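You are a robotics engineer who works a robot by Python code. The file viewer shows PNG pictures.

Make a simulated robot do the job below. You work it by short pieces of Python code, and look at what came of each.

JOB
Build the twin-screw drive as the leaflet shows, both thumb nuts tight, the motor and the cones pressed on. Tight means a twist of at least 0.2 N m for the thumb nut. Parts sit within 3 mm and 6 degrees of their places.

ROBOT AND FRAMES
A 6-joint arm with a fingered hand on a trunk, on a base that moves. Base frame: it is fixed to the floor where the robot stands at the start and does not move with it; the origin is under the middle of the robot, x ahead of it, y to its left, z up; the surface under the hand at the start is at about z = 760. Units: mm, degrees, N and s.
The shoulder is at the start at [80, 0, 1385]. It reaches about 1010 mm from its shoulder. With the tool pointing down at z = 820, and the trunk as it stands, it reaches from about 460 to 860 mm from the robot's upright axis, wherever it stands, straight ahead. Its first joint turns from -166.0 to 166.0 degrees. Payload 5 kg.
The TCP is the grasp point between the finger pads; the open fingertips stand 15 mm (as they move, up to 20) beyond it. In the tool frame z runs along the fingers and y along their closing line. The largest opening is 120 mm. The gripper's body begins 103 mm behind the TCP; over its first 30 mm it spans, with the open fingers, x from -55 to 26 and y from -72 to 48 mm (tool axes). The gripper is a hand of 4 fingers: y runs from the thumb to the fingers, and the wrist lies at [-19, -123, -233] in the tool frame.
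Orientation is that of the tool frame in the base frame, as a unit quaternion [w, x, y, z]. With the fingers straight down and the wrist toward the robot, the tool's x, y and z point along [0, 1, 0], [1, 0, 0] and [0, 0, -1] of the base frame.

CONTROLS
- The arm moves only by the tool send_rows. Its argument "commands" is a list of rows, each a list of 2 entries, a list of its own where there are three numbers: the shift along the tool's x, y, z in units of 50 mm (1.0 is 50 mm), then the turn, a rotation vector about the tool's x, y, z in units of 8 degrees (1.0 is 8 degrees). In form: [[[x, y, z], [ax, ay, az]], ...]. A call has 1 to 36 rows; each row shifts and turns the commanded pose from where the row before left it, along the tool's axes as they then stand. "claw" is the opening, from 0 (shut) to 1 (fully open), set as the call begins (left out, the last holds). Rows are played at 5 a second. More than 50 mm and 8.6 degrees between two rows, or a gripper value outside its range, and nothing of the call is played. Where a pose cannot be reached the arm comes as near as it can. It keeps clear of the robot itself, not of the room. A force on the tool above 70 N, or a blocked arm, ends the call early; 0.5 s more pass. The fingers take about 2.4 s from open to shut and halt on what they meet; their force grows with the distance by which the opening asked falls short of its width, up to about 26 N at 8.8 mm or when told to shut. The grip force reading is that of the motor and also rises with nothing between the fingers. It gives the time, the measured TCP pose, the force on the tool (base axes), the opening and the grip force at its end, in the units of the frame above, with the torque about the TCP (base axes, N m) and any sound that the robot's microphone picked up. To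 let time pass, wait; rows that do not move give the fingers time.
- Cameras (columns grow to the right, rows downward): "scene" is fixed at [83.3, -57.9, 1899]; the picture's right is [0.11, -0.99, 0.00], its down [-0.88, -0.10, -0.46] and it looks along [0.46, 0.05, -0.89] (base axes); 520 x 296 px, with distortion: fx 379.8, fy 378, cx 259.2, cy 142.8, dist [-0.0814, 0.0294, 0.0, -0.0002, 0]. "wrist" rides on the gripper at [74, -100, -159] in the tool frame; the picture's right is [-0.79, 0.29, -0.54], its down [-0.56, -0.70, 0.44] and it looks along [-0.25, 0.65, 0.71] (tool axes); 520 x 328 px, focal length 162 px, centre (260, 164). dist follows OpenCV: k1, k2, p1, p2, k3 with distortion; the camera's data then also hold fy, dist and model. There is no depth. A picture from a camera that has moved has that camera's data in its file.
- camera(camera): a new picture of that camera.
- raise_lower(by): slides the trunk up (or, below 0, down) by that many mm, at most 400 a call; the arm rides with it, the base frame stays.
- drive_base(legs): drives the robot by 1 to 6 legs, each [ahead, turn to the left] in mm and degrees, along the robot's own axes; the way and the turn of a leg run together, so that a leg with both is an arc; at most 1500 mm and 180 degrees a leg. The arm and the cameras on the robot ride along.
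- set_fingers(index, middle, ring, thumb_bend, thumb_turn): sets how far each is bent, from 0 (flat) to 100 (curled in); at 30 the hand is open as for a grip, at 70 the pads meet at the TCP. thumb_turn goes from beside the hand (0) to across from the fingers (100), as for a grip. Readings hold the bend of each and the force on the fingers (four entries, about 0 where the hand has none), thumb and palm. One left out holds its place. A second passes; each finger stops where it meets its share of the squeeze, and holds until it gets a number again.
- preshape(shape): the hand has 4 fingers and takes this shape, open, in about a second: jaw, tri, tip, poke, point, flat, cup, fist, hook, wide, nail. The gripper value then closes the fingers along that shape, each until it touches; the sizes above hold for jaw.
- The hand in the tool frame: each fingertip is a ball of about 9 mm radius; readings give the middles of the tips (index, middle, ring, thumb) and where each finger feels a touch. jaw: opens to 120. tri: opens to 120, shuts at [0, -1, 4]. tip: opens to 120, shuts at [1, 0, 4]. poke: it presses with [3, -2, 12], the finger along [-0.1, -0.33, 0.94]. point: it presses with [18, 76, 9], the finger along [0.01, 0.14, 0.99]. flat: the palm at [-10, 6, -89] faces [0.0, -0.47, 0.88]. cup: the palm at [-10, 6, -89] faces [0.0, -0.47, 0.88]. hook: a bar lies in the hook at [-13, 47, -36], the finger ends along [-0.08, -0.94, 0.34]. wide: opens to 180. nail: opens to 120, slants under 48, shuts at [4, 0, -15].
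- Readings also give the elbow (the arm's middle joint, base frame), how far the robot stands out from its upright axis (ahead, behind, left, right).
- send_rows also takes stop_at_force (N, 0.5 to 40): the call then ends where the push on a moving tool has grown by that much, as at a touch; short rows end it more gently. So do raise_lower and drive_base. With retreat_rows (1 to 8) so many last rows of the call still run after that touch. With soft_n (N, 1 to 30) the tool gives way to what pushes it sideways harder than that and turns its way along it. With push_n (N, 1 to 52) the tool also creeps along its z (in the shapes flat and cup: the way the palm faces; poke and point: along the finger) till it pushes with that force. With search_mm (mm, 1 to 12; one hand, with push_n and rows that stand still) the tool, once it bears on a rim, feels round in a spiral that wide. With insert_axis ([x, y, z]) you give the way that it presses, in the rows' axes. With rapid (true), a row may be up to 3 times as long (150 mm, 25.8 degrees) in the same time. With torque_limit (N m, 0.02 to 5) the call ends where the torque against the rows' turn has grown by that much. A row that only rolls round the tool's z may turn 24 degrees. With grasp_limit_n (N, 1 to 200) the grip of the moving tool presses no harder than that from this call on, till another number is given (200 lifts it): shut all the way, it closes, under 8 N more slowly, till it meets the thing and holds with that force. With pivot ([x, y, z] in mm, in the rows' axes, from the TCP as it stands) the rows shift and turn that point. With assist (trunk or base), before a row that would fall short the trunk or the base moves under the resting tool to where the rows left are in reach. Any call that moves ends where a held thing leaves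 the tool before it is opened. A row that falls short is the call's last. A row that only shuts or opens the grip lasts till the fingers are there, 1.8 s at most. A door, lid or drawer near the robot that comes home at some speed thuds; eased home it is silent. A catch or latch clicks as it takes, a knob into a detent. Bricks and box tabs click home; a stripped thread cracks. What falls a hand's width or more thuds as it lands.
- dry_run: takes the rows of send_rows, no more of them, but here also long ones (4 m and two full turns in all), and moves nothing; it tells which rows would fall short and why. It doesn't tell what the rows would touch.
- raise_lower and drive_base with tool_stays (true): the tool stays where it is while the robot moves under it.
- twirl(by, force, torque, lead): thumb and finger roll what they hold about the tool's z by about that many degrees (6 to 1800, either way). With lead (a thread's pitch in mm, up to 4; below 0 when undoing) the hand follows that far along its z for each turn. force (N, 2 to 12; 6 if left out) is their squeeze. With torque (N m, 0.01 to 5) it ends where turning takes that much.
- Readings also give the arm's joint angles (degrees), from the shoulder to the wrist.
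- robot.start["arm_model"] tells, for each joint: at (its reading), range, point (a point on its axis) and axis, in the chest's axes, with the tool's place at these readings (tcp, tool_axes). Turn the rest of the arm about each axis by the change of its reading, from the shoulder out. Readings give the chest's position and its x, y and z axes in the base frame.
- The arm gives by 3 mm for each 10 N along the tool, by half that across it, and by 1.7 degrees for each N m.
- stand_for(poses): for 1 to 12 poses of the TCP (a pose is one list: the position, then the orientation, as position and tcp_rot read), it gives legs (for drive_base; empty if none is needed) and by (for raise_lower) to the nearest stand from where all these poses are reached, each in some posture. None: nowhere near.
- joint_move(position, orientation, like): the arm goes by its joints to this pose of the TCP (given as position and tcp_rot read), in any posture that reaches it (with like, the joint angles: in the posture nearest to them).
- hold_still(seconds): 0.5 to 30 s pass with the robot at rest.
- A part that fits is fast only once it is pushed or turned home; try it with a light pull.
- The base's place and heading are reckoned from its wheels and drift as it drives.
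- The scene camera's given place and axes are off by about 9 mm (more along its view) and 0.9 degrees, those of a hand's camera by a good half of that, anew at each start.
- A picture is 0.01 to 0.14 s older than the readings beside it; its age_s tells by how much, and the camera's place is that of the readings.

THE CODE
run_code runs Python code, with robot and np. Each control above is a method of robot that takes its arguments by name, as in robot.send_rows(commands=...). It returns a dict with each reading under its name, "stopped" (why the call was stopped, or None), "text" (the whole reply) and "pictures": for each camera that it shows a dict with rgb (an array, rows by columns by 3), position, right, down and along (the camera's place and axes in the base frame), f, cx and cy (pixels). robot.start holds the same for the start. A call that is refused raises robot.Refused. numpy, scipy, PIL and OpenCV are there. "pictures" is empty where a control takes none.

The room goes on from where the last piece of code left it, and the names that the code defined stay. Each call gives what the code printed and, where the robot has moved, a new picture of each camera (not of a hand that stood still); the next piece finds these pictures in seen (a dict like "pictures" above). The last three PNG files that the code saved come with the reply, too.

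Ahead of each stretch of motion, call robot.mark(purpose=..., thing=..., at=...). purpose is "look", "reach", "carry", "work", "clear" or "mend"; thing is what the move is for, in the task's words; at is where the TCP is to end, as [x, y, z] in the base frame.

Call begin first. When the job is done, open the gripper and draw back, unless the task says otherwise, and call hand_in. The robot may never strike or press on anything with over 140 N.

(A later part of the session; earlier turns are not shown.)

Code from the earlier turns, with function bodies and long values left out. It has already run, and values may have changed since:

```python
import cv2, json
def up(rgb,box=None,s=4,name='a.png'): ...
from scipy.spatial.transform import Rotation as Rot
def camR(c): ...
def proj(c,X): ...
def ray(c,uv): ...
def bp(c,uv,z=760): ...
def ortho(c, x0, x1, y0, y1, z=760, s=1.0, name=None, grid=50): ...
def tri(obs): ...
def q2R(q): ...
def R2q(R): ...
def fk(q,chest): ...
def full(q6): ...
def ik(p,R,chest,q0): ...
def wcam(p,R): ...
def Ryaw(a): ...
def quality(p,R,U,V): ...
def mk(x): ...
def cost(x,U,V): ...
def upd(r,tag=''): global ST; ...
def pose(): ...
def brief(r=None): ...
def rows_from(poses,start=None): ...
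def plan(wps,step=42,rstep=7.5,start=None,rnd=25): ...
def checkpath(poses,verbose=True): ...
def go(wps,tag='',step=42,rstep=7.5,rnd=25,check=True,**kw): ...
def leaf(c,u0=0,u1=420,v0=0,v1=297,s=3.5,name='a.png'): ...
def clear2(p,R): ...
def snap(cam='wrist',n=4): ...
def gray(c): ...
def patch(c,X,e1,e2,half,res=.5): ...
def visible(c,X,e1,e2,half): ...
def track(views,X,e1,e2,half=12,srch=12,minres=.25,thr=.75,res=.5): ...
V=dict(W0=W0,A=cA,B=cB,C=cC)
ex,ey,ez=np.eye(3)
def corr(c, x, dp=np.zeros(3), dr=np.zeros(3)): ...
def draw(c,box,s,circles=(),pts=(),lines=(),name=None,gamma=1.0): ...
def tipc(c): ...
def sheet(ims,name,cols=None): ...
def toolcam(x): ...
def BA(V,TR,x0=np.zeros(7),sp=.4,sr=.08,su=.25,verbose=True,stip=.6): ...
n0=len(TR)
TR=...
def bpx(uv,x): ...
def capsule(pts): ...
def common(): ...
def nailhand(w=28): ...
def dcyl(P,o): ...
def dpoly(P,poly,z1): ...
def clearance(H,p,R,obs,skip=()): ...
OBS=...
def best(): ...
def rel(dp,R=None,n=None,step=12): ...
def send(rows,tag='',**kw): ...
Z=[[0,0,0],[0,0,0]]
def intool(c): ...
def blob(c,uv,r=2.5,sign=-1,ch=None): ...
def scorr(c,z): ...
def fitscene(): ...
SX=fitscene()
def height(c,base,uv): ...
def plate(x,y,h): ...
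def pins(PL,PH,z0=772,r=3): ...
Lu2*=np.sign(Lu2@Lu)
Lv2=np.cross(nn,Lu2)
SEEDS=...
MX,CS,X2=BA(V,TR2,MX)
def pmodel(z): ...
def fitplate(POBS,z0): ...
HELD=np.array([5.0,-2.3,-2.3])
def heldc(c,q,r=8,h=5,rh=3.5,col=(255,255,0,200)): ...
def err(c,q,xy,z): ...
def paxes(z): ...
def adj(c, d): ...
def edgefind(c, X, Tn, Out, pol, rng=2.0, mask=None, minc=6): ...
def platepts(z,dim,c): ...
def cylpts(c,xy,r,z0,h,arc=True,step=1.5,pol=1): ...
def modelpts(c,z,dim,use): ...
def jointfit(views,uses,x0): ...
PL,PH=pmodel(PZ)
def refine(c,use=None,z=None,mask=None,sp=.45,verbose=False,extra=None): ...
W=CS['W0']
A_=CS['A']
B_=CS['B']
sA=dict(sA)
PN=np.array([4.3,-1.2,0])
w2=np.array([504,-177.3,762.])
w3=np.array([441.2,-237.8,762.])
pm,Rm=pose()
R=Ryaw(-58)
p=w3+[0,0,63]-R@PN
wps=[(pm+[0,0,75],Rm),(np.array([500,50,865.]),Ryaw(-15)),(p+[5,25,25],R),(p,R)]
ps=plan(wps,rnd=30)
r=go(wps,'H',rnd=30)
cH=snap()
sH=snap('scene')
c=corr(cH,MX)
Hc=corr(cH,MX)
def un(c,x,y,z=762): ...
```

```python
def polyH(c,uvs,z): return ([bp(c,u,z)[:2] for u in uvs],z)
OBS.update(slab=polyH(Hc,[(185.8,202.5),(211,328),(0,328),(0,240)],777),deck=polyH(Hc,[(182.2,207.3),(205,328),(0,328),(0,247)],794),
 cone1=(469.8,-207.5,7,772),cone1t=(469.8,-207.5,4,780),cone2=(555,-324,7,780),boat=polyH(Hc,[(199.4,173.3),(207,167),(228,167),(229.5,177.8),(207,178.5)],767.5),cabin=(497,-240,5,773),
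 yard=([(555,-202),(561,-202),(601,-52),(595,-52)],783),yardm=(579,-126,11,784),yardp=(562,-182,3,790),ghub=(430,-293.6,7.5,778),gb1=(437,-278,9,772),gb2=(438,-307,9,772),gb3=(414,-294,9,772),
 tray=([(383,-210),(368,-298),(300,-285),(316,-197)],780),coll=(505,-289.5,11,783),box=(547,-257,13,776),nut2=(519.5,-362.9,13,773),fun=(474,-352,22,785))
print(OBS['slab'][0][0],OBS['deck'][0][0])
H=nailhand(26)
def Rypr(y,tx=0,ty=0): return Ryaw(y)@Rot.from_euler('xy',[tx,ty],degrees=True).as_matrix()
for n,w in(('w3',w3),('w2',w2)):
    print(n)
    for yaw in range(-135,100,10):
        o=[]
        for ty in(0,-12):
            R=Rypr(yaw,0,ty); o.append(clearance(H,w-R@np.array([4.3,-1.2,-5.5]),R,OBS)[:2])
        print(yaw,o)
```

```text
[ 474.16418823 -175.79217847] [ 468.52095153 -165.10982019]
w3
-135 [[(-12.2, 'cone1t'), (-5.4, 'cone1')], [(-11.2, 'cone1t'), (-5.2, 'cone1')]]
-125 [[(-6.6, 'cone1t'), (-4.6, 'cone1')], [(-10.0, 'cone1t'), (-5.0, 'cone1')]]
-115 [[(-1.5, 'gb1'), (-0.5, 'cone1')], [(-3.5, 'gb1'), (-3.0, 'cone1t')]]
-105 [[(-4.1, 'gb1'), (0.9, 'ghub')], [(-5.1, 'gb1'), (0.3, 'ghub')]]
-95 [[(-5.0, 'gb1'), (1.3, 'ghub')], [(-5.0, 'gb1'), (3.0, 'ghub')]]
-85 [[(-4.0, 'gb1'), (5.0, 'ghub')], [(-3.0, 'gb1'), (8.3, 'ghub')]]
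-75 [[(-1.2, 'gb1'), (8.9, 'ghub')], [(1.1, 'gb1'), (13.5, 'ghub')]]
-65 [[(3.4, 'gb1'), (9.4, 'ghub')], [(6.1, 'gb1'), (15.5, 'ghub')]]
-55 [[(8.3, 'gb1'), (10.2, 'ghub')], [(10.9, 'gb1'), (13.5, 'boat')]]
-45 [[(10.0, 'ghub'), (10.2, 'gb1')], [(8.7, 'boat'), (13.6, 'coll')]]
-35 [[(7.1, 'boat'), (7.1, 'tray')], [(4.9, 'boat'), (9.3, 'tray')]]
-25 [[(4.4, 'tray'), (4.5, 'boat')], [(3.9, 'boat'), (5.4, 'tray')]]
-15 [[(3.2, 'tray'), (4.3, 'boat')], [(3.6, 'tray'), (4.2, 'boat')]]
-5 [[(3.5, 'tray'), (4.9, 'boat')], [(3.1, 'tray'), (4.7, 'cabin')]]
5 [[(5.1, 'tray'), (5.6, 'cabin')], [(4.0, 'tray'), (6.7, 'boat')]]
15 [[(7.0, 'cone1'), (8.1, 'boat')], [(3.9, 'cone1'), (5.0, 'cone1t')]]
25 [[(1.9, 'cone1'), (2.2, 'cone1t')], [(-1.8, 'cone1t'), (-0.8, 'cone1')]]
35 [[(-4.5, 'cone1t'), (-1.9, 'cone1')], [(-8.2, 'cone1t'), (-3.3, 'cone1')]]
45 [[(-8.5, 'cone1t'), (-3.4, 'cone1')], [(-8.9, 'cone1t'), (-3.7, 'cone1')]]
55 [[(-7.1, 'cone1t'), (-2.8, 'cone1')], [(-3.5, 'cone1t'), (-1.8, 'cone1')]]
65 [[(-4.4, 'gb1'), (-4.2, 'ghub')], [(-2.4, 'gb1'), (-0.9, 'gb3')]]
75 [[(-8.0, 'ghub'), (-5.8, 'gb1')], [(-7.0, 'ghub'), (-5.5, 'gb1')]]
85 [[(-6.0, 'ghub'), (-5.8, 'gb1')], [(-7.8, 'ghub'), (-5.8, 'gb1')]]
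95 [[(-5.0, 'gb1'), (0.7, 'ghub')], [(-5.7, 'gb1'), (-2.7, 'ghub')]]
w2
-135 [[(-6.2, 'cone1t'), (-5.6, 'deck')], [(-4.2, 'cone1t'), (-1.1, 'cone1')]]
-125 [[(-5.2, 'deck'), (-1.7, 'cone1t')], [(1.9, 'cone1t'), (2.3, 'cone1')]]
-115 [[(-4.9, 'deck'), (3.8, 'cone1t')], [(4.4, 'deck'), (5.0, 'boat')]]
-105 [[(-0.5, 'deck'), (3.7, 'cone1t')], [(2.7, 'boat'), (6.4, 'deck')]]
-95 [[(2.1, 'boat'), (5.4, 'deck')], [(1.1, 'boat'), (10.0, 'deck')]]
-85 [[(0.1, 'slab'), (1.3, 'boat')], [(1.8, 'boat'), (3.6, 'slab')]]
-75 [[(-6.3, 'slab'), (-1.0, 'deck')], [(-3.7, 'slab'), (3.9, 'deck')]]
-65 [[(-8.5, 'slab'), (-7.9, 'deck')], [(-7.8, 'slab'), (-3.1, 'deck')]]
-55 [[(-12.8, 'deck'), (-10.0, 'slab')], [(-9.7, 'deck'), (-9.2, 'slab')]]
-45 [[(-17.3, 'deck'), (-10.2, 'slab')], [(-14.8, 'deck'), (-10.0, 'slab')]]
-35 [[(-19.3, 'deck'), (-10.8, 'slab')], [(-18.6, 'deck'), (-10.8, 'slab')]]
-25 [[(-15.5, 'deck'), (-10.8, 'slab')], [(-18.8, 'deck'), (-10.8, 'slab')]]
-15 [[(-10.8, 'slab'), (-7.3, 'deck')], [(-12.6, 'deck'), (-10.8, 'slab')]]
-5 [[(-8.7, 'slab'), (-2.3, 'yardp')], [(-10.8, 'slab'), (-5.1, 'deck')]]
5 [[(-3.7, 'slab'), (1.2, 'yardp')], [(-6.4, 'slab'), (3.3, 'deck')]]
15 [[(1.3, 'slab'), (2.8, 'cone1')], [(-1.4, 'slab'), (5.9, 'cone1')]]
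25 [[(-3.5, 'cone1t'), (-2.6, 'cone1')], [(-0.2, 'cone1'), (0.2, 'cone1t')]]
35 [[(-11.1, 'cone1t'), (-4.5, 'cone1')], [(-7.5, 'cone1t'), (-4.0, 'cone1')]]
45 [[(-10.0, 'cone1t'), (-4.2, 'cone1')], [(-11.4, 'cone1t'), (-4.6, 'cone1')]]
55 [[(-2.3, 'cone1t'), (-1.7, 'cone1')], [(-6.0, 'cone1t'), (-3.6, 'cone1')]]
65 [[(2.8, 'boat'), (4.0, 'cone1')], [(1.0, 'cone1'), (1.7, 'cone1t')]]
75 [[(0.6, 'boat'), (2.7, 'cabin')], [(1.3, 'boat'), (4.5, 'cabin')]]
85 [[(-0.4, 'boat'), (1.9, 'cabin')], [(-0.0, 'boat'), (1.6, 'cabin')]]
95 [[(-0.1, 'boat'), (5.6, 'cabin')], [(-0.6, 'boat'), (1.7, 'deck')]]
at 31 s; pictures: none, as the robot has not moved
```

```python
PN=np.array([4.7,-1.4,-5.3])
def goto_held(q,X,R,c=None,prof=((.55,.3),(1,.62),(1,.88),(1,1)),tag='',**kw):
    # bring tool point q to X; lateral part and turn first, so the end is straight down
    c=c or best(); pm,Rm=pose(); d=(np.array(X)-R@q)-c['tcp']
    rv=Rot.from_matrix(Rm.T@R).as_rotvec()
    return send(rows_from([(pm+d*[a,a,b],Rm@Rot.from_rotvec(rv*a).as_matrix()) for a,b in prof]),tag,**kw)
def pinch_flat(w,R,tag):
    c=best(); d=w-(c['tcp']+c['Rt']@PN); print('to go',d.round(1))
    pm,Rm=pose(); dl=d*[1,1,0]
    r=send(rows_from([(pm+dl+[0,0,d[2]*.4],Rm),(pm+dl+[0,0,d[2]*.8],Rm),(pm+dl+[0,0,d[2]-.5],Rm),(pm+dl+[0,0,d[2]-2.5],Rm)]),tag,stop_at_force=2.5)
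    print(r['finger forces'],(w-(pose()[0]+Rm@PN)).round(1))
    if not r['stopped']: r=send([Z]*3,tag,push_n=3)
    r=send([Z]*3,tag,claw=0,grasp_limit_n=5,push_n=3); print(r.get('touch'),r['finger forces'],r['fingertips'])
    return r
w3=np.array([441.4,-237.9,762.]); R=Ryaw(-48)
robot.mark(purpose='reach',thing='washer',at=(w3-R@PN).tolist())
r=goto_held(PN,w3+[0,0,8],R,Hc,prof=((.3,.12),(.7,.35),(1,.62),(1,.86),(1,1)),tag='I')
c=best(); V['I']=c['raw']; print((w3-(c['tcp']+c['Rt']@PN)).round(1))
draw(c,(220,150,300,240),12,[(w3,8),(w3+[0,0,5],8)]+tipc(c),name='a.png',gamma=.55)
```

```text
t 32.0 p [ 439.9 -243.1  764.7] ypr [-48.2  -0.1  -0. ] F [-0.3, -0.2, -0.1] M [0.0, -0.01, 0.0] w 26.4 gf 0.0 stop None
[-1.6  0.4 -8.3]
at 32 s; pictures: scene, wrist, a.png
```

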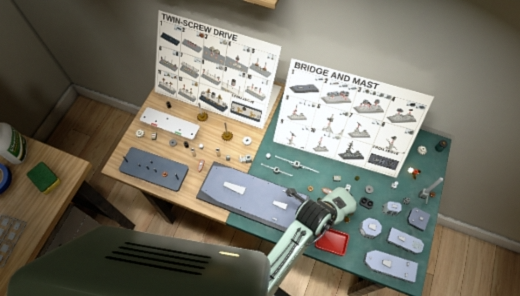

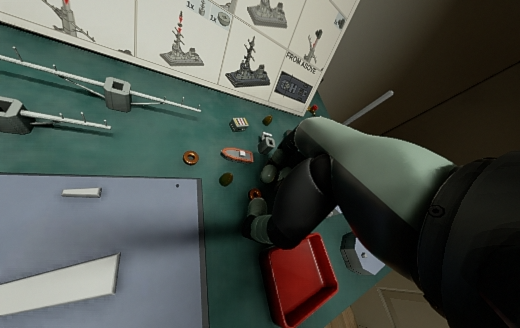

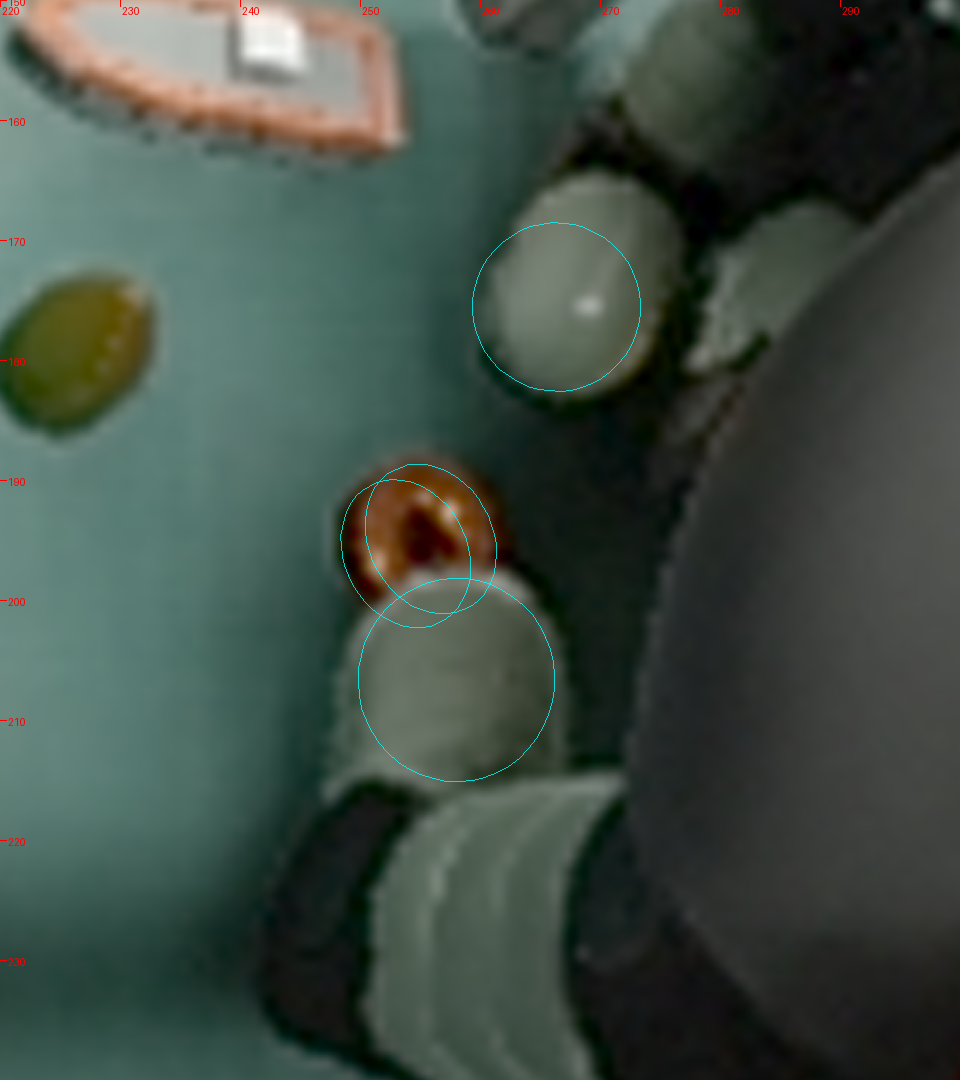

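```python
r=pinch_flat(w3,R,'w3')
robot.mark(purpose='carry',thing='washer',at=[*PL['idR'],773])
r=send(rel([0,0,32],n=4),'lift'); print(r.get('touch'),r['finger forces'],r['fingertips'])
c=best()
def showheld(c,qs,name='a.png',r=8,h=5,rh=3.5,box=(244,180,270,204),s=26,gamma=.55):
    sheet([draw(intool(c),box,s,[(np.array(q)-[0,0,h],r),(np.array(q),r),(np.array(q)-[0,0,h],rh)],gamma=gamma) for q in qs],name)
showheld(c,[HELD]); cL3=c
```

```text
to go [-1.6  0.4 -8.3]
t 33.3 p [ 437.9 -242.9  756.6] ypr [-48.2  -0.2   0.2] F [-0.5, 0.7, -0.5] M [0.01, -0.03, 0.01] w 26.5 gf 0.1 stop None
[0.3, 0.0, 0.0, 0.1, 0.0, 0.1] [0.9 0.8 0.1]
t 34.2 p [ 438.8 -243.8  753.4] ypr [-48.2  -0.3   0.1] F [0.0, -0.4, 3.8] M [-0.04, -0.03, -0.02] w 26.6 gf 0.0 stop None
t 35.9 p [ 438.7 -243.1  752.6] ypr [-48.2  -0.2   0.2] F [-0.5, -0.5, 3.0] M [0.0, -0.03, -0.03] w 10.3 gf 5.5 stop None
[[5.3, 6.3, -11.1], None, None, [4.1, -9.4, -11.8]] [4.1, 0.1, 0.0, 0.0, 4.4, 0.0] [[5.2, 13.4, -14.7], [-10.9, -3.6, -62.6], [-32.7, -8.1, -70.9], [3.8, -17.2, -16.6]]
t 37.1 p [ 438.  -242.4  785.4] ypr [-48.2  -0.2   0.2] F [0.3, 0.5, 0.5] M [0.02, 0.05, 0.03] w 8.9 gf 4.8 stop None
[[4.2, 6.0, -7.7], None, None, [2.5, -9.9, -8.2]] [3.1, 0.1, 0.1, 0.0, 3.1, 0.1] [[5.3, 12.3, -14.7], [-11.9, -3.3, -66.4], [-33.1, -5.7, -76.0], [3.8, -17.2, -16.6]]
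at 37 s; pictures: scene, wrist, a.png
```

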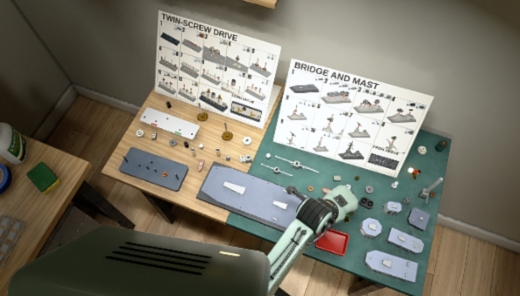

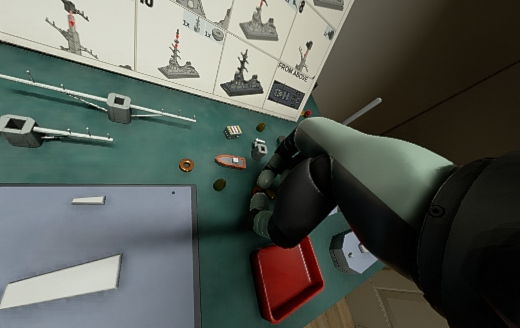

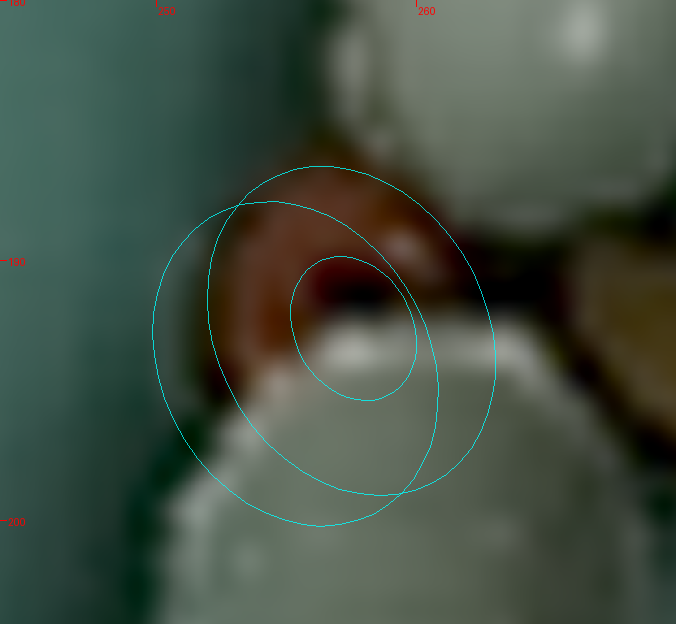

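```python
HELD=np.array([4.1,-2.0,-2.4])
R=Ryaw(-15); p=np.r_[PL['idR'],803]-R@HELD; pm,Rm=pose()
wps=[(pm+[5,10,70],Rm),(np.array([510,50,870.]),Ryaw(-30)),(p+[0,-15,50],R),(p,R)]
ps=plan(wps,rnd=30); checkpath(ps); print(len(ps))
OBS.update({k:(*PL[k],3,PH[k]) for k in PL}); print(min(clearance(nailhand(20),a,b,OBS,skip=['idR'])[0] for a,b in ps))
r=go(wps,'J',rnd=30); print(r.get('touch'))
c=refine(best(),use=['studL','shL','idL','pin']); V['J']=c['raw']; print(err(c,HELD,PL['idR'],796).round(2))
draw(c,(195,125,285,225),11,pins(PL,PH,774.5)+heldc(c,HELD),name='a.png',gamma=.55)
showheld(c,[HELD],'b.png')
```

```text
ik worst 0.0 end q [-48.  10.   0.  94. -32. -86.  60.] elbow [151.  78. 989.] min elbow z 975
18
(28.1, 'idL')
t 41.1 p [504.4 314.1 800.3] ypr [-15.1   0.1   0.1] F [-1.1, 0.6, -0.3] M [0.0, -0.06, -0.01] w 8.1 gf 5.6 stop None
[[5.3, 6.0, -7.4], None, None, [4.9, -9.5, -8.4]]
refine [ 0.73 -0.29 -0.45 -0.08 -0.04  0.03] 167 med px 0.14
[-1.14  0.08 -5.75]
at 41 s; pictures: scene, wrist, a.png, b.png
```

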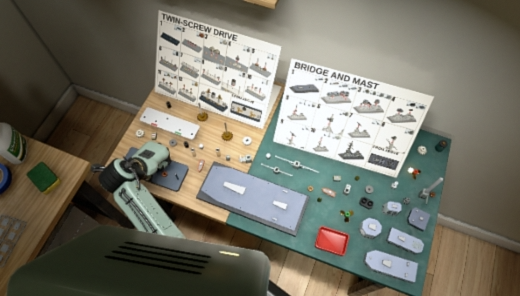

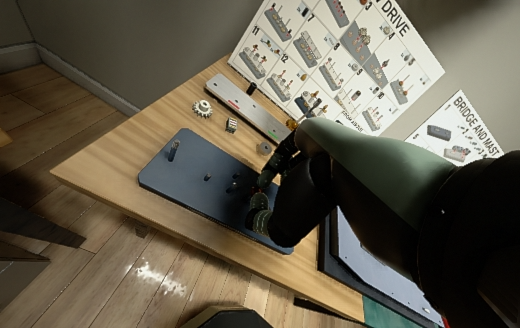

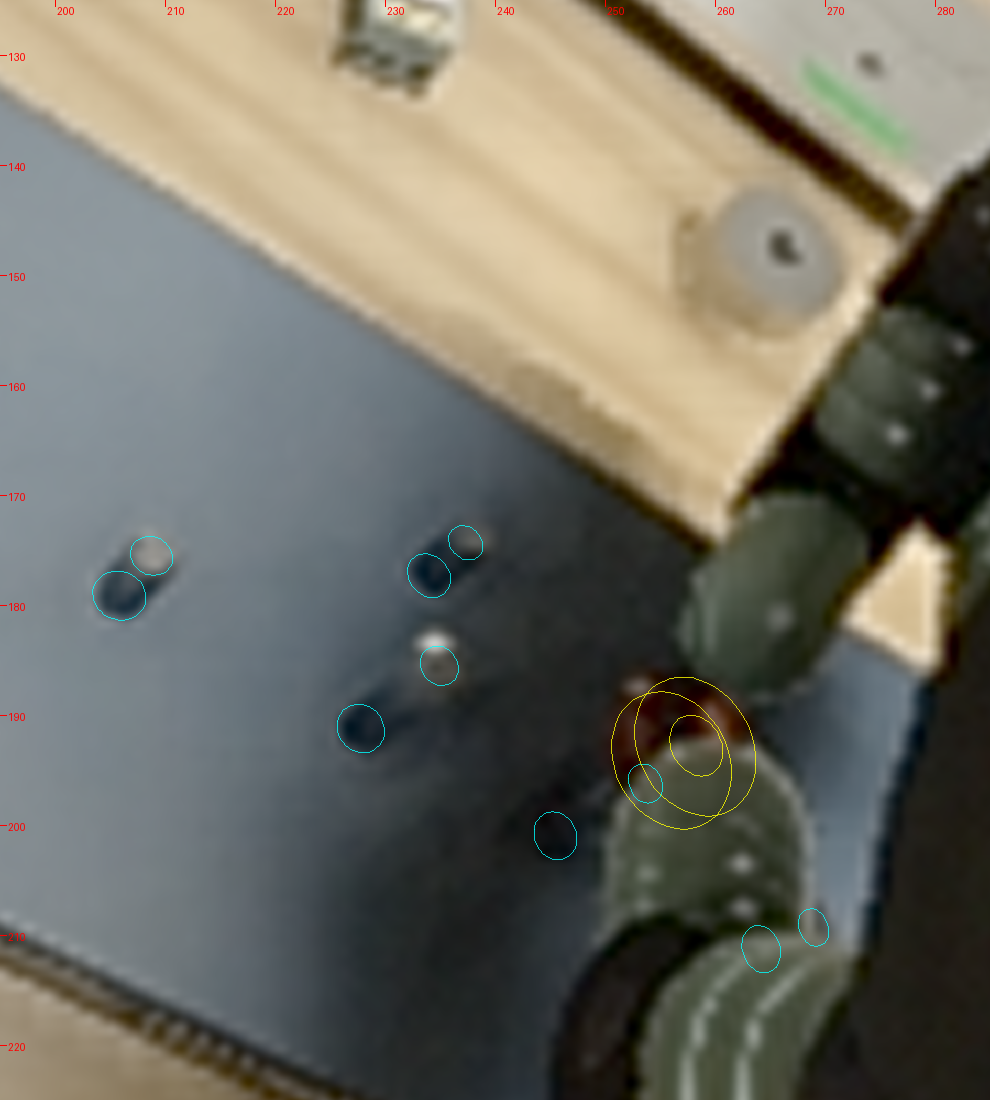

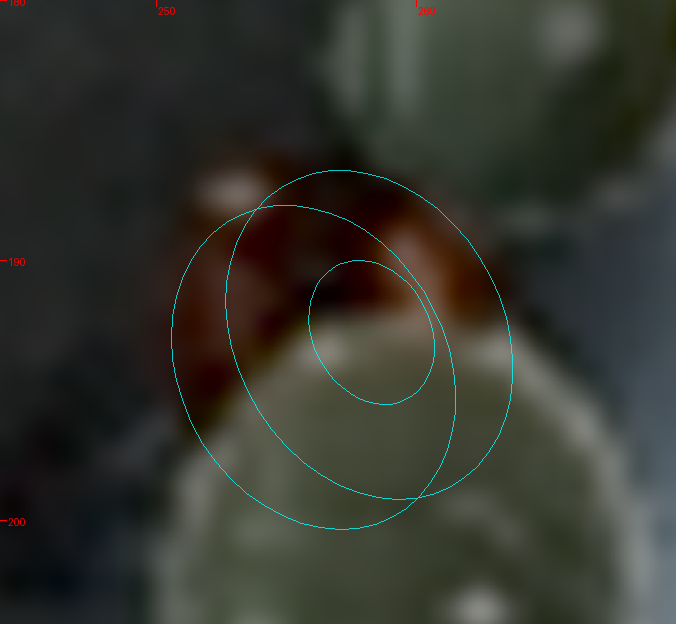

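```python
HELD=np.array([5.4,-1.7,-2.4]); showheld(c,[HELD],'b.png')
def insert(c,q,xy,ztop,zend,guard=2.5,step=3.5,tag='ins',R=None,**kw):
    d=err(c,q,xy,ztop); pm,Rm=pose(); R=Rm if R is None else R; print('offset',d.round(2))
    dl=d*[1,1,0]; z1=min(0,d[2]+2); ze=d[2]+zend-ztop
    n=max(1,int(np.ceil(abs(ze-z1)/step)))
    ps=[(pm+dl+[0,0,z1*.6],R),(pm+dl+[0,0,z1],R)]+[(pm+dl+[0,0,z1+(ze-z1)*(i+1)/n],R) for i in range(n)]
    r=send(rows_from(ps),tag,stop_at_force=guard,**kw); print(r.get('touch'),r['finger forces'])
    return r
r=insert(c,HELD,PL['idR'],796,775.2)
c=refine(best(),use=['studL','shL','idL','pin']); print(err(c,HELD,PL['idR'],774.5).round(2))
draw(c,(225,165,280,220),18,pins(PL,PH,774.5)+heldc(c,HELD),name='a.png',gamma=.45)
```

```text
offset [-1.77 -1.09 -5.75]
t 43.3 p [502.6 313.4 774. ] ypr [-15.1   0.2   0.1] F [-0.8, -0.1, 0.5] M [-0.01, -0.02, -0.02] w 8.0 gf 4.8 stop None
[[5.0, 5.8, -6.7], None, None, [4.2, -9.9, -6.7]] [4.1, 0.1, 0.0, 0.1, 5.0, 0.0]
refine [ 0.47 -0.6   0.07 -0.03 -0.05 -0.02] 151 med px 0.11
[-0.42 -0.22 -1.61]
at 43 s; pictures: scene, wrist, b.png, a.png
```

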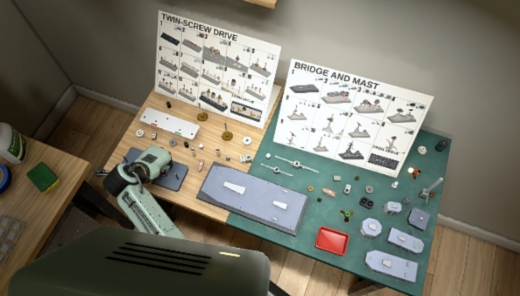

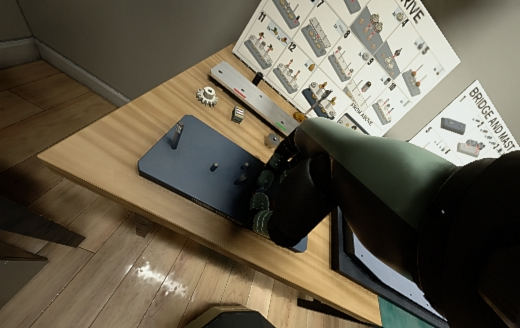

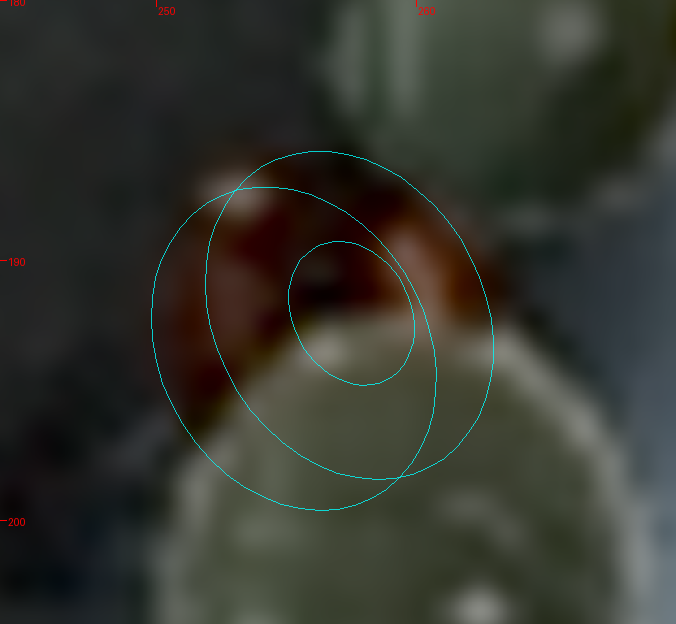

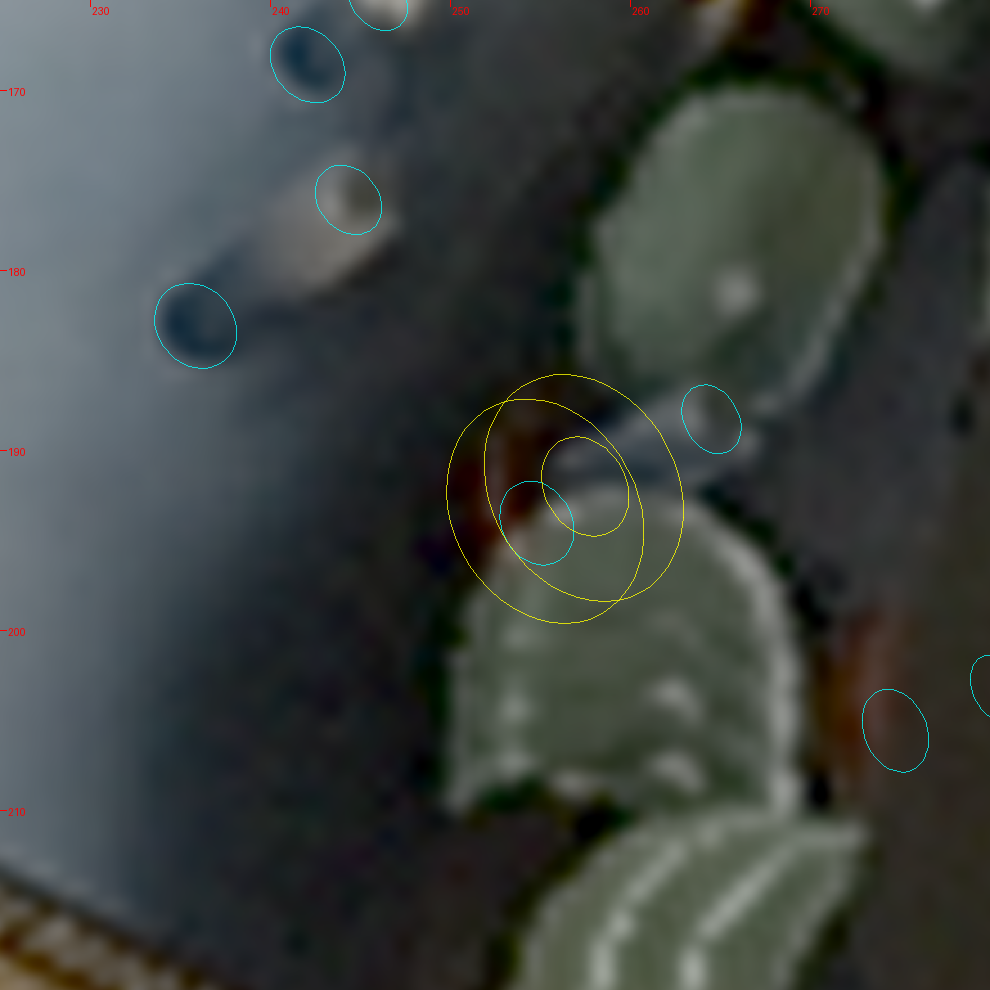

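```python
V['L3']=cL3['raw']; CS.update({k:corr(V[k],MX) for k in('H','I','L3','J','G')})
sub={k:CS[k] for k in('H','I','L3','W0','A','B')}
TRm=[]
for n,x,h in [('w2',(504.2,-177.4,765),10),('dot',(466.5,-148.4,794),6),('cabin',(497,-240,771),7),('bow',(505,-219,767),7),('box',(547,-257,775),11),('yardm',(579.4,-126.4,783),9),('yard2',(552,-65.4,779),9),('post',(477,-97,797),10),('coll',(505,-289.5,781.6),8)]:
    t=track(sub,np.array(x,float),ex,ey,half=h,srch=5,thr=.7,minres=.2)
    if t: X,e=tri([(CS[k],u) for k,u in t.items()]); print(n,X.round(1),list(t),np.abs(e).max()); TRm.append((n,t))
# the other leaflet gives more tracks
L2o=np.array([655.,-45,762])
for u in range(20,400,30):
    for v in range(25,150,28):
        t=track({k:CS[k] for k in('H','I','L3','W0','A')},L2o+u*Lu2+v*Lv2,Lu2,Lv2,half=16,srch=8,thr=.85,minres=.25)
        if len(t)>1:
            T,_=patch(CS[list(t)[0]],L2o+u*Lu2+v*Lv2,Lu2,Lv2,10)
            if cv2.cornerMinEigenVal(cv2.GaussianBlur(T,(0,0),2),25)[20,20]>1: TRm.append(('leaf2',t))
CSx={k:CS[k] for k in V}
TR3=[]
for n,x,e1,e2,h in SEEDS:
    t=track(CSx,x,e1,e2,half=h,srch=5,thr=.8 if n=='leaf' else .7)
    if t and n!='deck': TR3.append((n,t))
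TR3+=TR[n0:]+TRm; print(len(TR3))
MX2,CS2,X3=BA(V,TR3,MX)
for (n,t),x in zip(TR3,X3):
    if not n.startswith('leaf'): print(n,x.round(1),list(t))
```

```text
w2 [ 502.8 -176.8  767. ] ['I', 'H', 'L3'] 0.33
dot [ 465.2 -147.5  796.8] ['I', 'H', 'L3', 'W0'] 0.62
cabin [ 494.9 -237.5  774. ] ['I', 'H', 'L3', 'A'] 0.47
bow [ 502.8 -217.2  770.5] ['I', 'H', 'L3'] 0.43
box [ 547.8 -258.1  773.2] ['H', 'I', 'L3', 'A'] 0.41
yardm [ 580.  -126.3  782.5] ['H', 'I', 'L3', 'W0', 'A'] 0.66
yard2 [551.5 -65.2 779.6] ['W0', 'B'] 0.13
post [476.3 -96.9 797.2] ['I', 'H', 'L3', 'W0'] 1.01
coll [ 505.3 -290.4  780.5] ['H', 'A'] 0.04
134
mount [-0.84 -4.62 -7.05  0.01 -0.12  0.61  0.04] +- [0.35 0.39 0.69 0.05 0.04 0.05 0.14]
tips [array([ 0.2, -0.2]), array([0.6, 0. ]), array([ 0.9, -0.2])]
W0 99 med 0.06 [ 0.03 -0.1  -0.05 -0.07  0.03  0.06]
A 52 med 0.06 [ 0.56 -0.03  0.17  0.01 -0.03 -0.06]
B 37 med 0.08 [ 0.16 -0.24 -0.4  -0.06 -0.    0.04]
C 65 med 0.06 [-0.24  0.26  0.42  0.17 -0.13 -0.11]
D 46 med 0.04 [-0.28 -0.02  0.42  0.04 -0.01 -0.15]
E 46 med 0.05 [ 0.14  0.28 -0.09 -0.04  0.07  0.02]
F 15 med 0.07 [-0.1  -0.36  0.36 -0.06 -0.1  -0.09]
G1 43 med 0.05 [ 0.37  0.08 -0.63  0.02  0.03  0.13]
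L1 46 med 0.06 [-0.61  0.26  0.08 -0.   -0.07  0.09]
G 33 med 0.05 [-0.01 -0.16  0.03 -0.05  0.02 -0.06]
H 38 med 0.04 [ 0.08  0.01 -0.02  0.04 -0.02 -0.01]
I 34 med 0.04 [-0.53  0.05 -0.17  0.    0.05  0.04]
J 70 med 0.05 [ 0.17 -0.18 -0.29 -0.01  0.09  0.07]
L3 36 med 0.06 [ 0.25  0.14  0.17 -0.03 -0.05 -0.01]
top [698.4 407.7 775.8] ['L1', 'W0', 'D', 'E', 'G1', 'J']
top [686.2 362.9 776. ] ['C', 'W0', 'D', 'E', 'G1', 'L1', 'J']
top [700.2 326.  776.2] ['C', 'W0', 'D', 'E', 'G1', 'L1', 'J']
top [649.7 229.7 776.1] ['G1', 'W0', 'C', 'D', 'E', 'L1']
top [672.2 365.6 776.2] ['C', 'W0', 'D', 'E', 'G1', 'L1', 'G', 'J']
top [649.9 276.7 775.6] ['C', 'W0', 'D', 'L1']
nut [613.4 288.5 772.2] ['C', 'W0', 'D', 'E', 'G1', 'L1']
yard [552.3 -65.6 779. ] ['W0', 'C']
w1 [658.6 184.2 762.3] ['W0', 'B', 'C']
sh1top [712.3 185.9 850.6] ['W0', 'B']
sh1g [711.5 185.8 762.8] ['W0', 'B']
sh2top [662.3 113.4 850.7] ['W0', 'B']
sh2g [662.1 113.2 762.7] ['W0', 'B']
w2 [ 503.6 -177.4  764.6] ['I', 'H', 'L3']
dot [ 465.9 -148.3  793.4] ['I', 'H', 'L3', 'W0']
cabin [ 495.1 -237.9  773.4] ['I', 'H', 'L3', 'A']
bow [ 503.5 -218.   768.5] ['I', 'H', 'L3']
box [ 548.1 -258.4  772.8] ['H', 'I', 'L3', 'A']
yardm [ 580.1 -126.3  782.3] ['H', 'I', 'L3', 'W0', 'A']
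yard2 [551.8 -65.4 779.3] ['W0', 'B']
post [476.5 -96.7 796.2] ['I', 'H', 'L3', 'W0']
coll [ 505.5 -290.6  780.1] ['H', 'A']
at 43 s; pictures: none, as the robot has not moved
```

```python
I_=CS2['I']
sheet([ortho(CS2[k],440,560,-275,-140,z=z,s=6,grid=10) for k,z in(('I',768),('H',768))],'a.png')
bow=[bp(CS2['H'],u,769)[:2] for u in [(199.6,173.0),(202.5,169.5),(208,167.2),(228,167),(229.3,177.5),(208,177.8),(202.5,176)]]; print(np.round(bow,1).tolist())
OBS.update(boat=(bow,769.5),cabin=(495,-238,5,774),cone1=(469.8,-207.5,7,770),cone1t=(469.8,-207.5,4.5,779))
w2=np.array([503.9,-177.4,760.]); H=nailhand(26); res=[]
for yaw in list(range(-130,-85,3))+list(range(5,85,3)):
    for ty in range(-21,7,3):
        R=Rypr(yaw,0,ty); cl=clearance(H,w2-R@np.array([4.7,-1.4,-6]),R,{k:OBS[k] for k in('boat','cabin','cone1','cone1t','slab','deck','yard','yardp','yardm','box')}); res.append((cl[0][0]-.05*abs(ty),yaw,ty,cl[:3]))
for x in sorted(res,reverse=True)[:12]: print(x)
print([x for x in sorted(res,reverse=True) if x[2]==0][:4])
```

```text
[[505.6, -213.2], [509.1, -219.7], [509.6, -229.3], [498.2, -260.6], [481.3, -252.6], [494.2, -220.8], [499.9, -214.8]]
(3.25, -121, -15, [(4.0, 'boat'), (4.1, 'cone1'), (4.1, 'deck')])
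(2.55, -124, -21, [(3.6, 'cone1'), (3.7, 'boat'), (4.1, 'cone1t')])
(2.2, -121, -18, [(3.1, 'boat'), (4.7, 'cone1'), (5.3, 'cone1t')])
(2.2, -124, -18, [(3.1, 'cone1'), (3.2, 'cone1t'), (4.6, 'boat')])
(1.75, 14, 3, [(1.9, 'slab'), (2.0, 'cone1'), (3.1, 'cone1t')])
(1.75, -118, -15, [(2.5, 'boat'), (4.5, 'deck'), (5.7, 'cone1')])
(1.5499999999999998, 17, -3, [(1.7, 'cone1'), (2.1, 'slab'), (2.6, 'cone1t')])
(1.5499999999999998, -124, -15, [(2.3, 'cone1t'), (2.5, 'cone1'), (3.8, 'deck')])
(1.5, 62, 0, [(1.5, 'boat'), (1.6, 'yardp'), (2.2, 'cone1')])
(1.45, 65, -9, [(1.9, 'boat'), (1.9, 'cone1'), (2.5, 'cone1t')])
(1.35, 62, -3, [(1.5, 'cone1'), (2.0, 'cone1t'), (2.2, 'boat')])
(1.3, 14, 0, [(1.3, 'slab'), (2.8, 'cone1'), (3.9, 'cone1t')])
[(1.5, 62, 0, [(1.5, 'boat'), (1.6, 'yardp'), (2.2, 'cone1')]), (1.3, 14, 0, [(1.3, 'slab'), (2.8, 'cone1'), (3.9, 'cone1t')]), (0.9, 17, 0, [(0.9, 'cone1'), (1.7, 'cone1t'), (2.8, 'slab')]), (0.3, 59, 0, [(0.3, 'yardp'), (0.4, 'cone1'), (0.6, 'cone1t')])]
at 43 s; pictures: a.png
```

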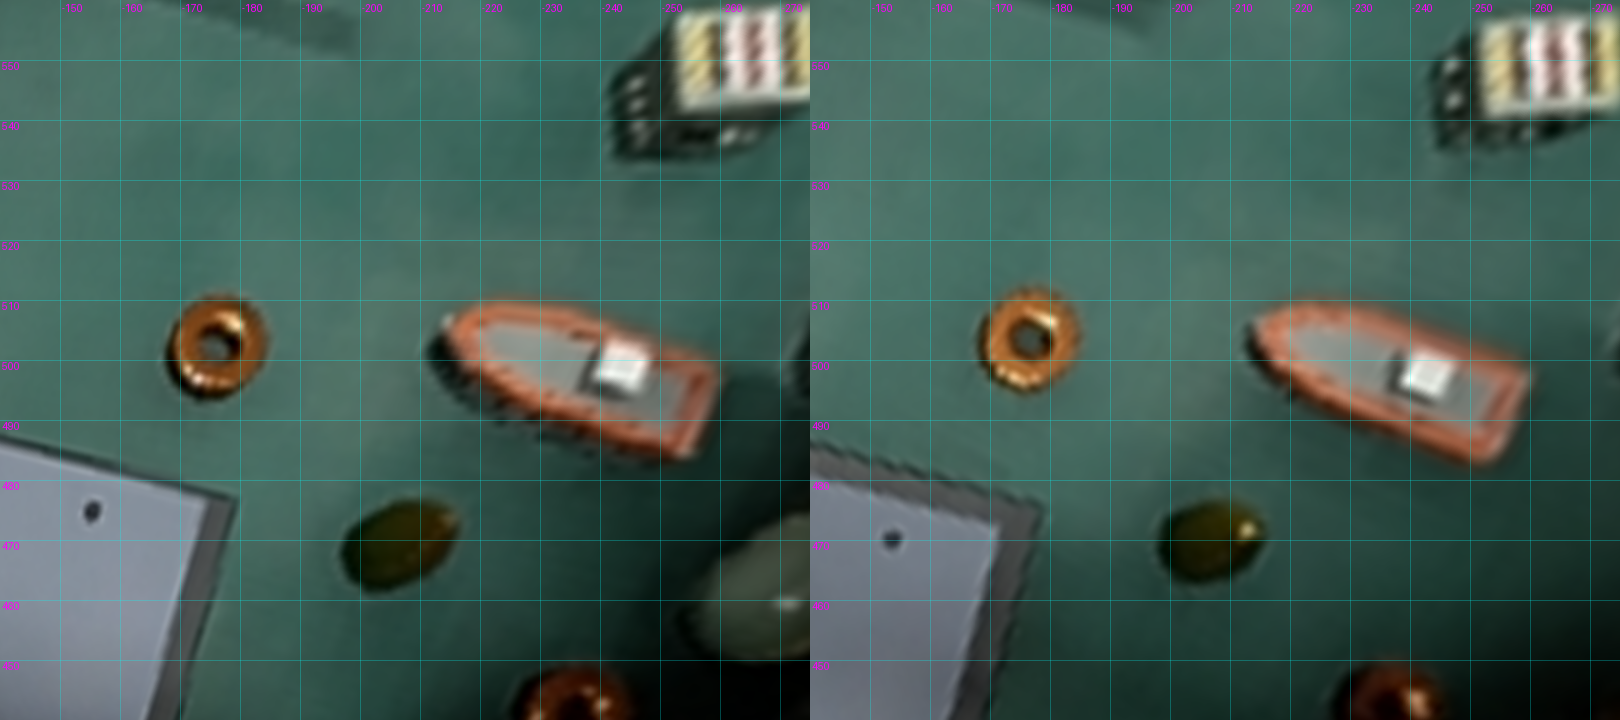

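```python
OBS['yardp2']=(567,-165,2,790)
PN=np.array([4.7,-1.4,-6.3])
R=Ryaw(15.5); print(clearance(nailhand(24),w2-R@PN,R,OBS)[:7])
pm,Rm=pose(); p=w2+[0,0,24]-R@PN
wps=[(pm+[0,0,80],Rm),(np.array([520,50,865.]),Ryaw(3)),(p+[0,8,65],R),(p,R)]
ps=plan(wps,rnd=30); checkpath(ps); print(len(ps),min(clearance(nailhand(26),a,b,OBS,skip=['idR'])[0] for a,b in ps))
robot.mark(purpose='clear',thing='washer',at=(pm+[0,0,40]).tolist())
r=send([Z],'open',claw=24/120)
robot.mark(purpose='reach',thing='washer',at=(w2-R@PN).tolist())
r=go(wps,'K',rnd=30)
c=best(); V['K']=c['raw']; print((w2-(c['tcp']+c['Rt']@PN)).round(1),r['fingertips'])
draw(c,(200,150,310,260),10,[(w2,8),(w2+[0,0,5],8),((469.8,-207.5,760),7)]+tipc(c),pts=[(474,-175.8,777)],name='a.png',gamma=.55)
draw(scorr(snap('scene'),SX),(115,140,195,195),11,name='c.png')
```

```text
[(1.7, 'cone1'), (2.0, 'slab'), (2.6, 'yardp2'), (2.7, 'cone1t'), (6.4, 'yard'), (7.7, 'yardp'), (13.6, 'deck')]
ik worst 0.0 end q [ 37.   2.   0. 100.  29. -79. -52.] elbow [120. -30. 978.] min elbow z 975
17 (12.4, 'slab')
t 44.8 p [502.7 313.6 774.1] ypr [-15.1   0.2   0.1] F [0.0, -0.5, 0.6] M [0.04, 0.0, 0.02] w 24.6 gf 0.0 stop None
t 48.6 p [ 507.6 -181.8  777.1] ypr [15.7  0.2  0. ] F [1.0, 0.2, -0.3] M [0.0, 0.01, -0.01] w 24.6 gf 0.0 stop None
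[ -1.8  -0.2 -23.6] [[3.6, 21.9, -15.2], [-12.0, -3.9, -55.7], [-32.3, -8.0, -66.0], [3.0, -22.2, -16.6]]
at 49 s; pictures: scene, wrist, a.png, c.png
```

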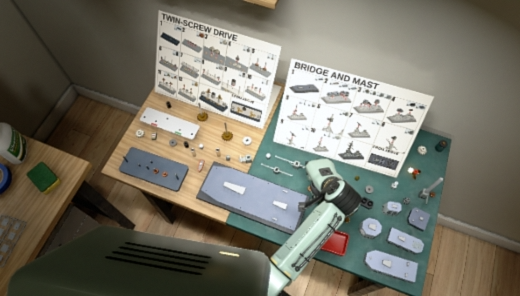

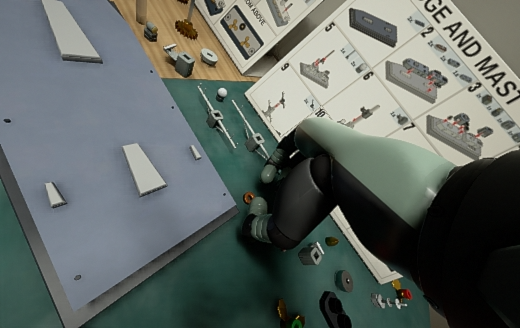

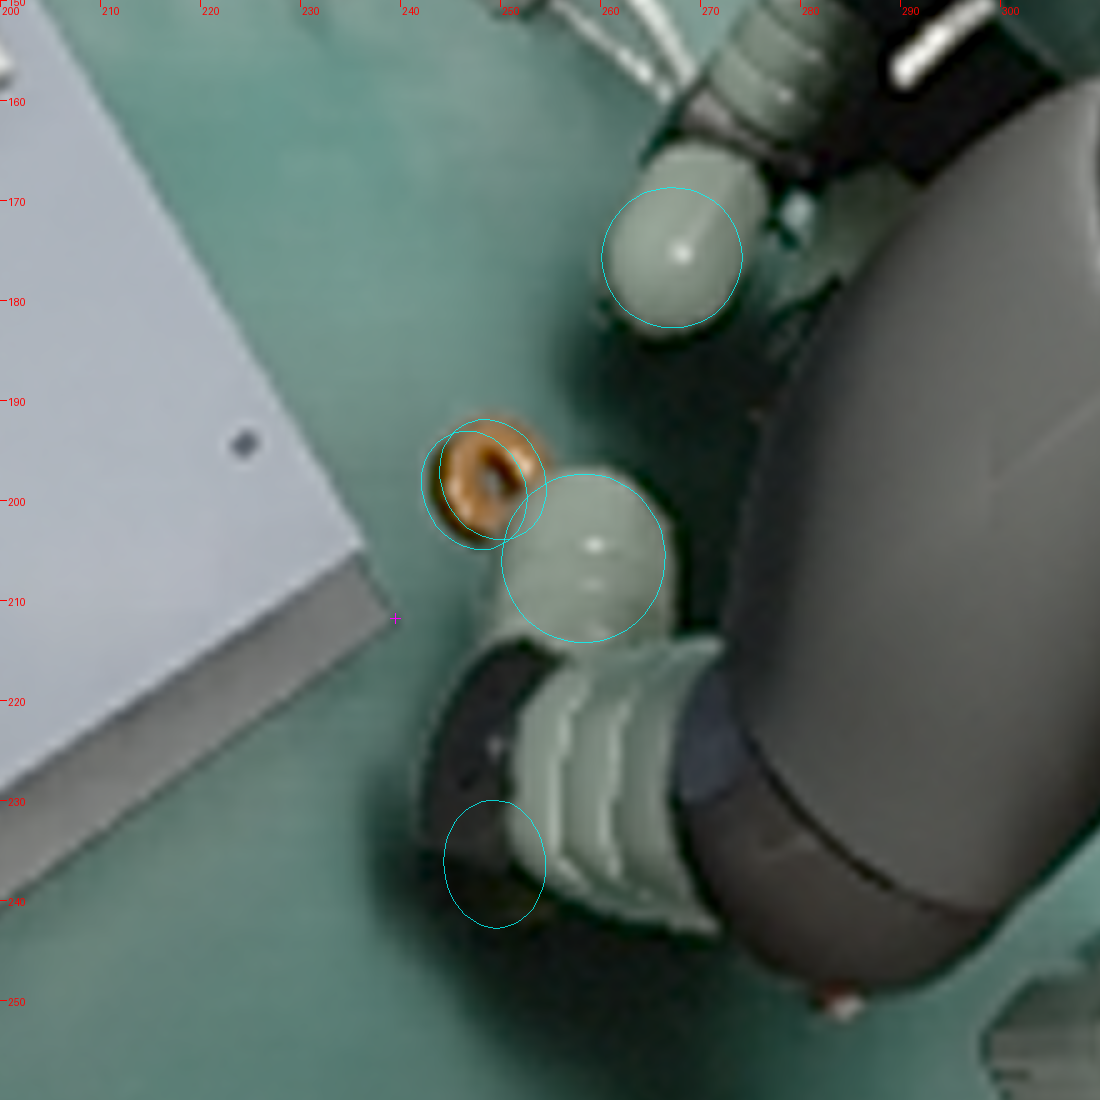

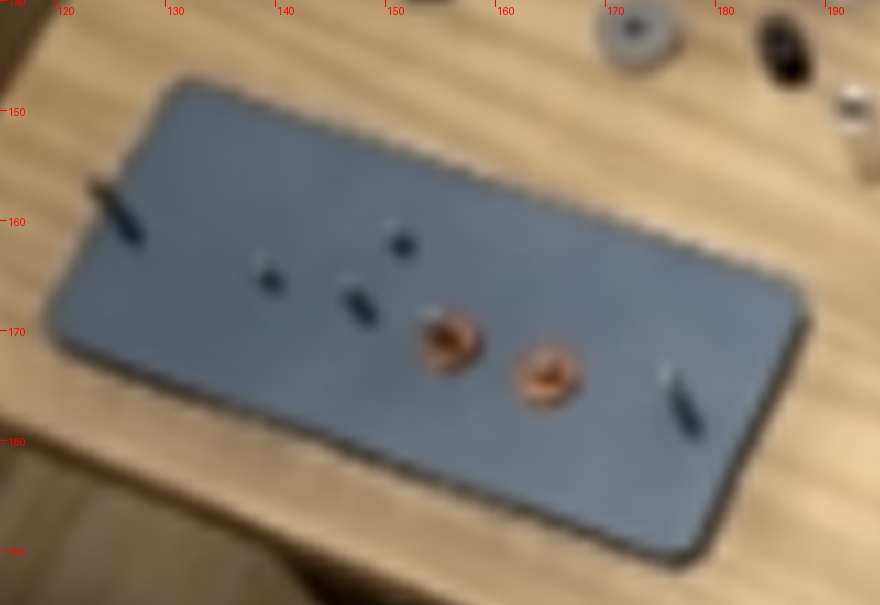

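```python
d=w2-(c['tcp']+c['Rt']@PN); pm,Rm=pose(); dl=d*[1,1,0]
r=send(rows_from([(pm+dl+[0,0,-2],Rm)]+[(pm+dl+[0,0,k],Rm) for k in np.linspace(-6,d[2]-2,5)]),'w2',stop_at_force=2.2)
print(r.get('touch'),r['finger forces'])
c=best(); print((w2-(c['tcp']+c['Rt']@PN)).round(1))
draw(c,(220,150,310,260),10,[(w2,8),(w2+[0,0,5],8),((469.8,-207.5,760),7)]+tipc(c),pts=[(474,-175.8,777)],name='a.png',gamma=.55)
```

```text
t 50.7 p [ 504.8 -180.6  755.2] ypr [15.7  0.1 -0.1] F [-0.1, 0.7, 1.4] M [0.01, -0.02, -0.03] w 24.3 gf 0.0 stop stopped in row 6: the force on the tool changed by as much as was asked; the commanded pose now lies on the row's line, as far along as the tool got
[[9.6, 16.2, -4.8], None, None, None] [1.8, 0.0, 0.1, 0.1, 0.0, 0.0]
[ 1.  -0.5 -1. ]
at 51 s; pictures: scene, wrist, a.png
```

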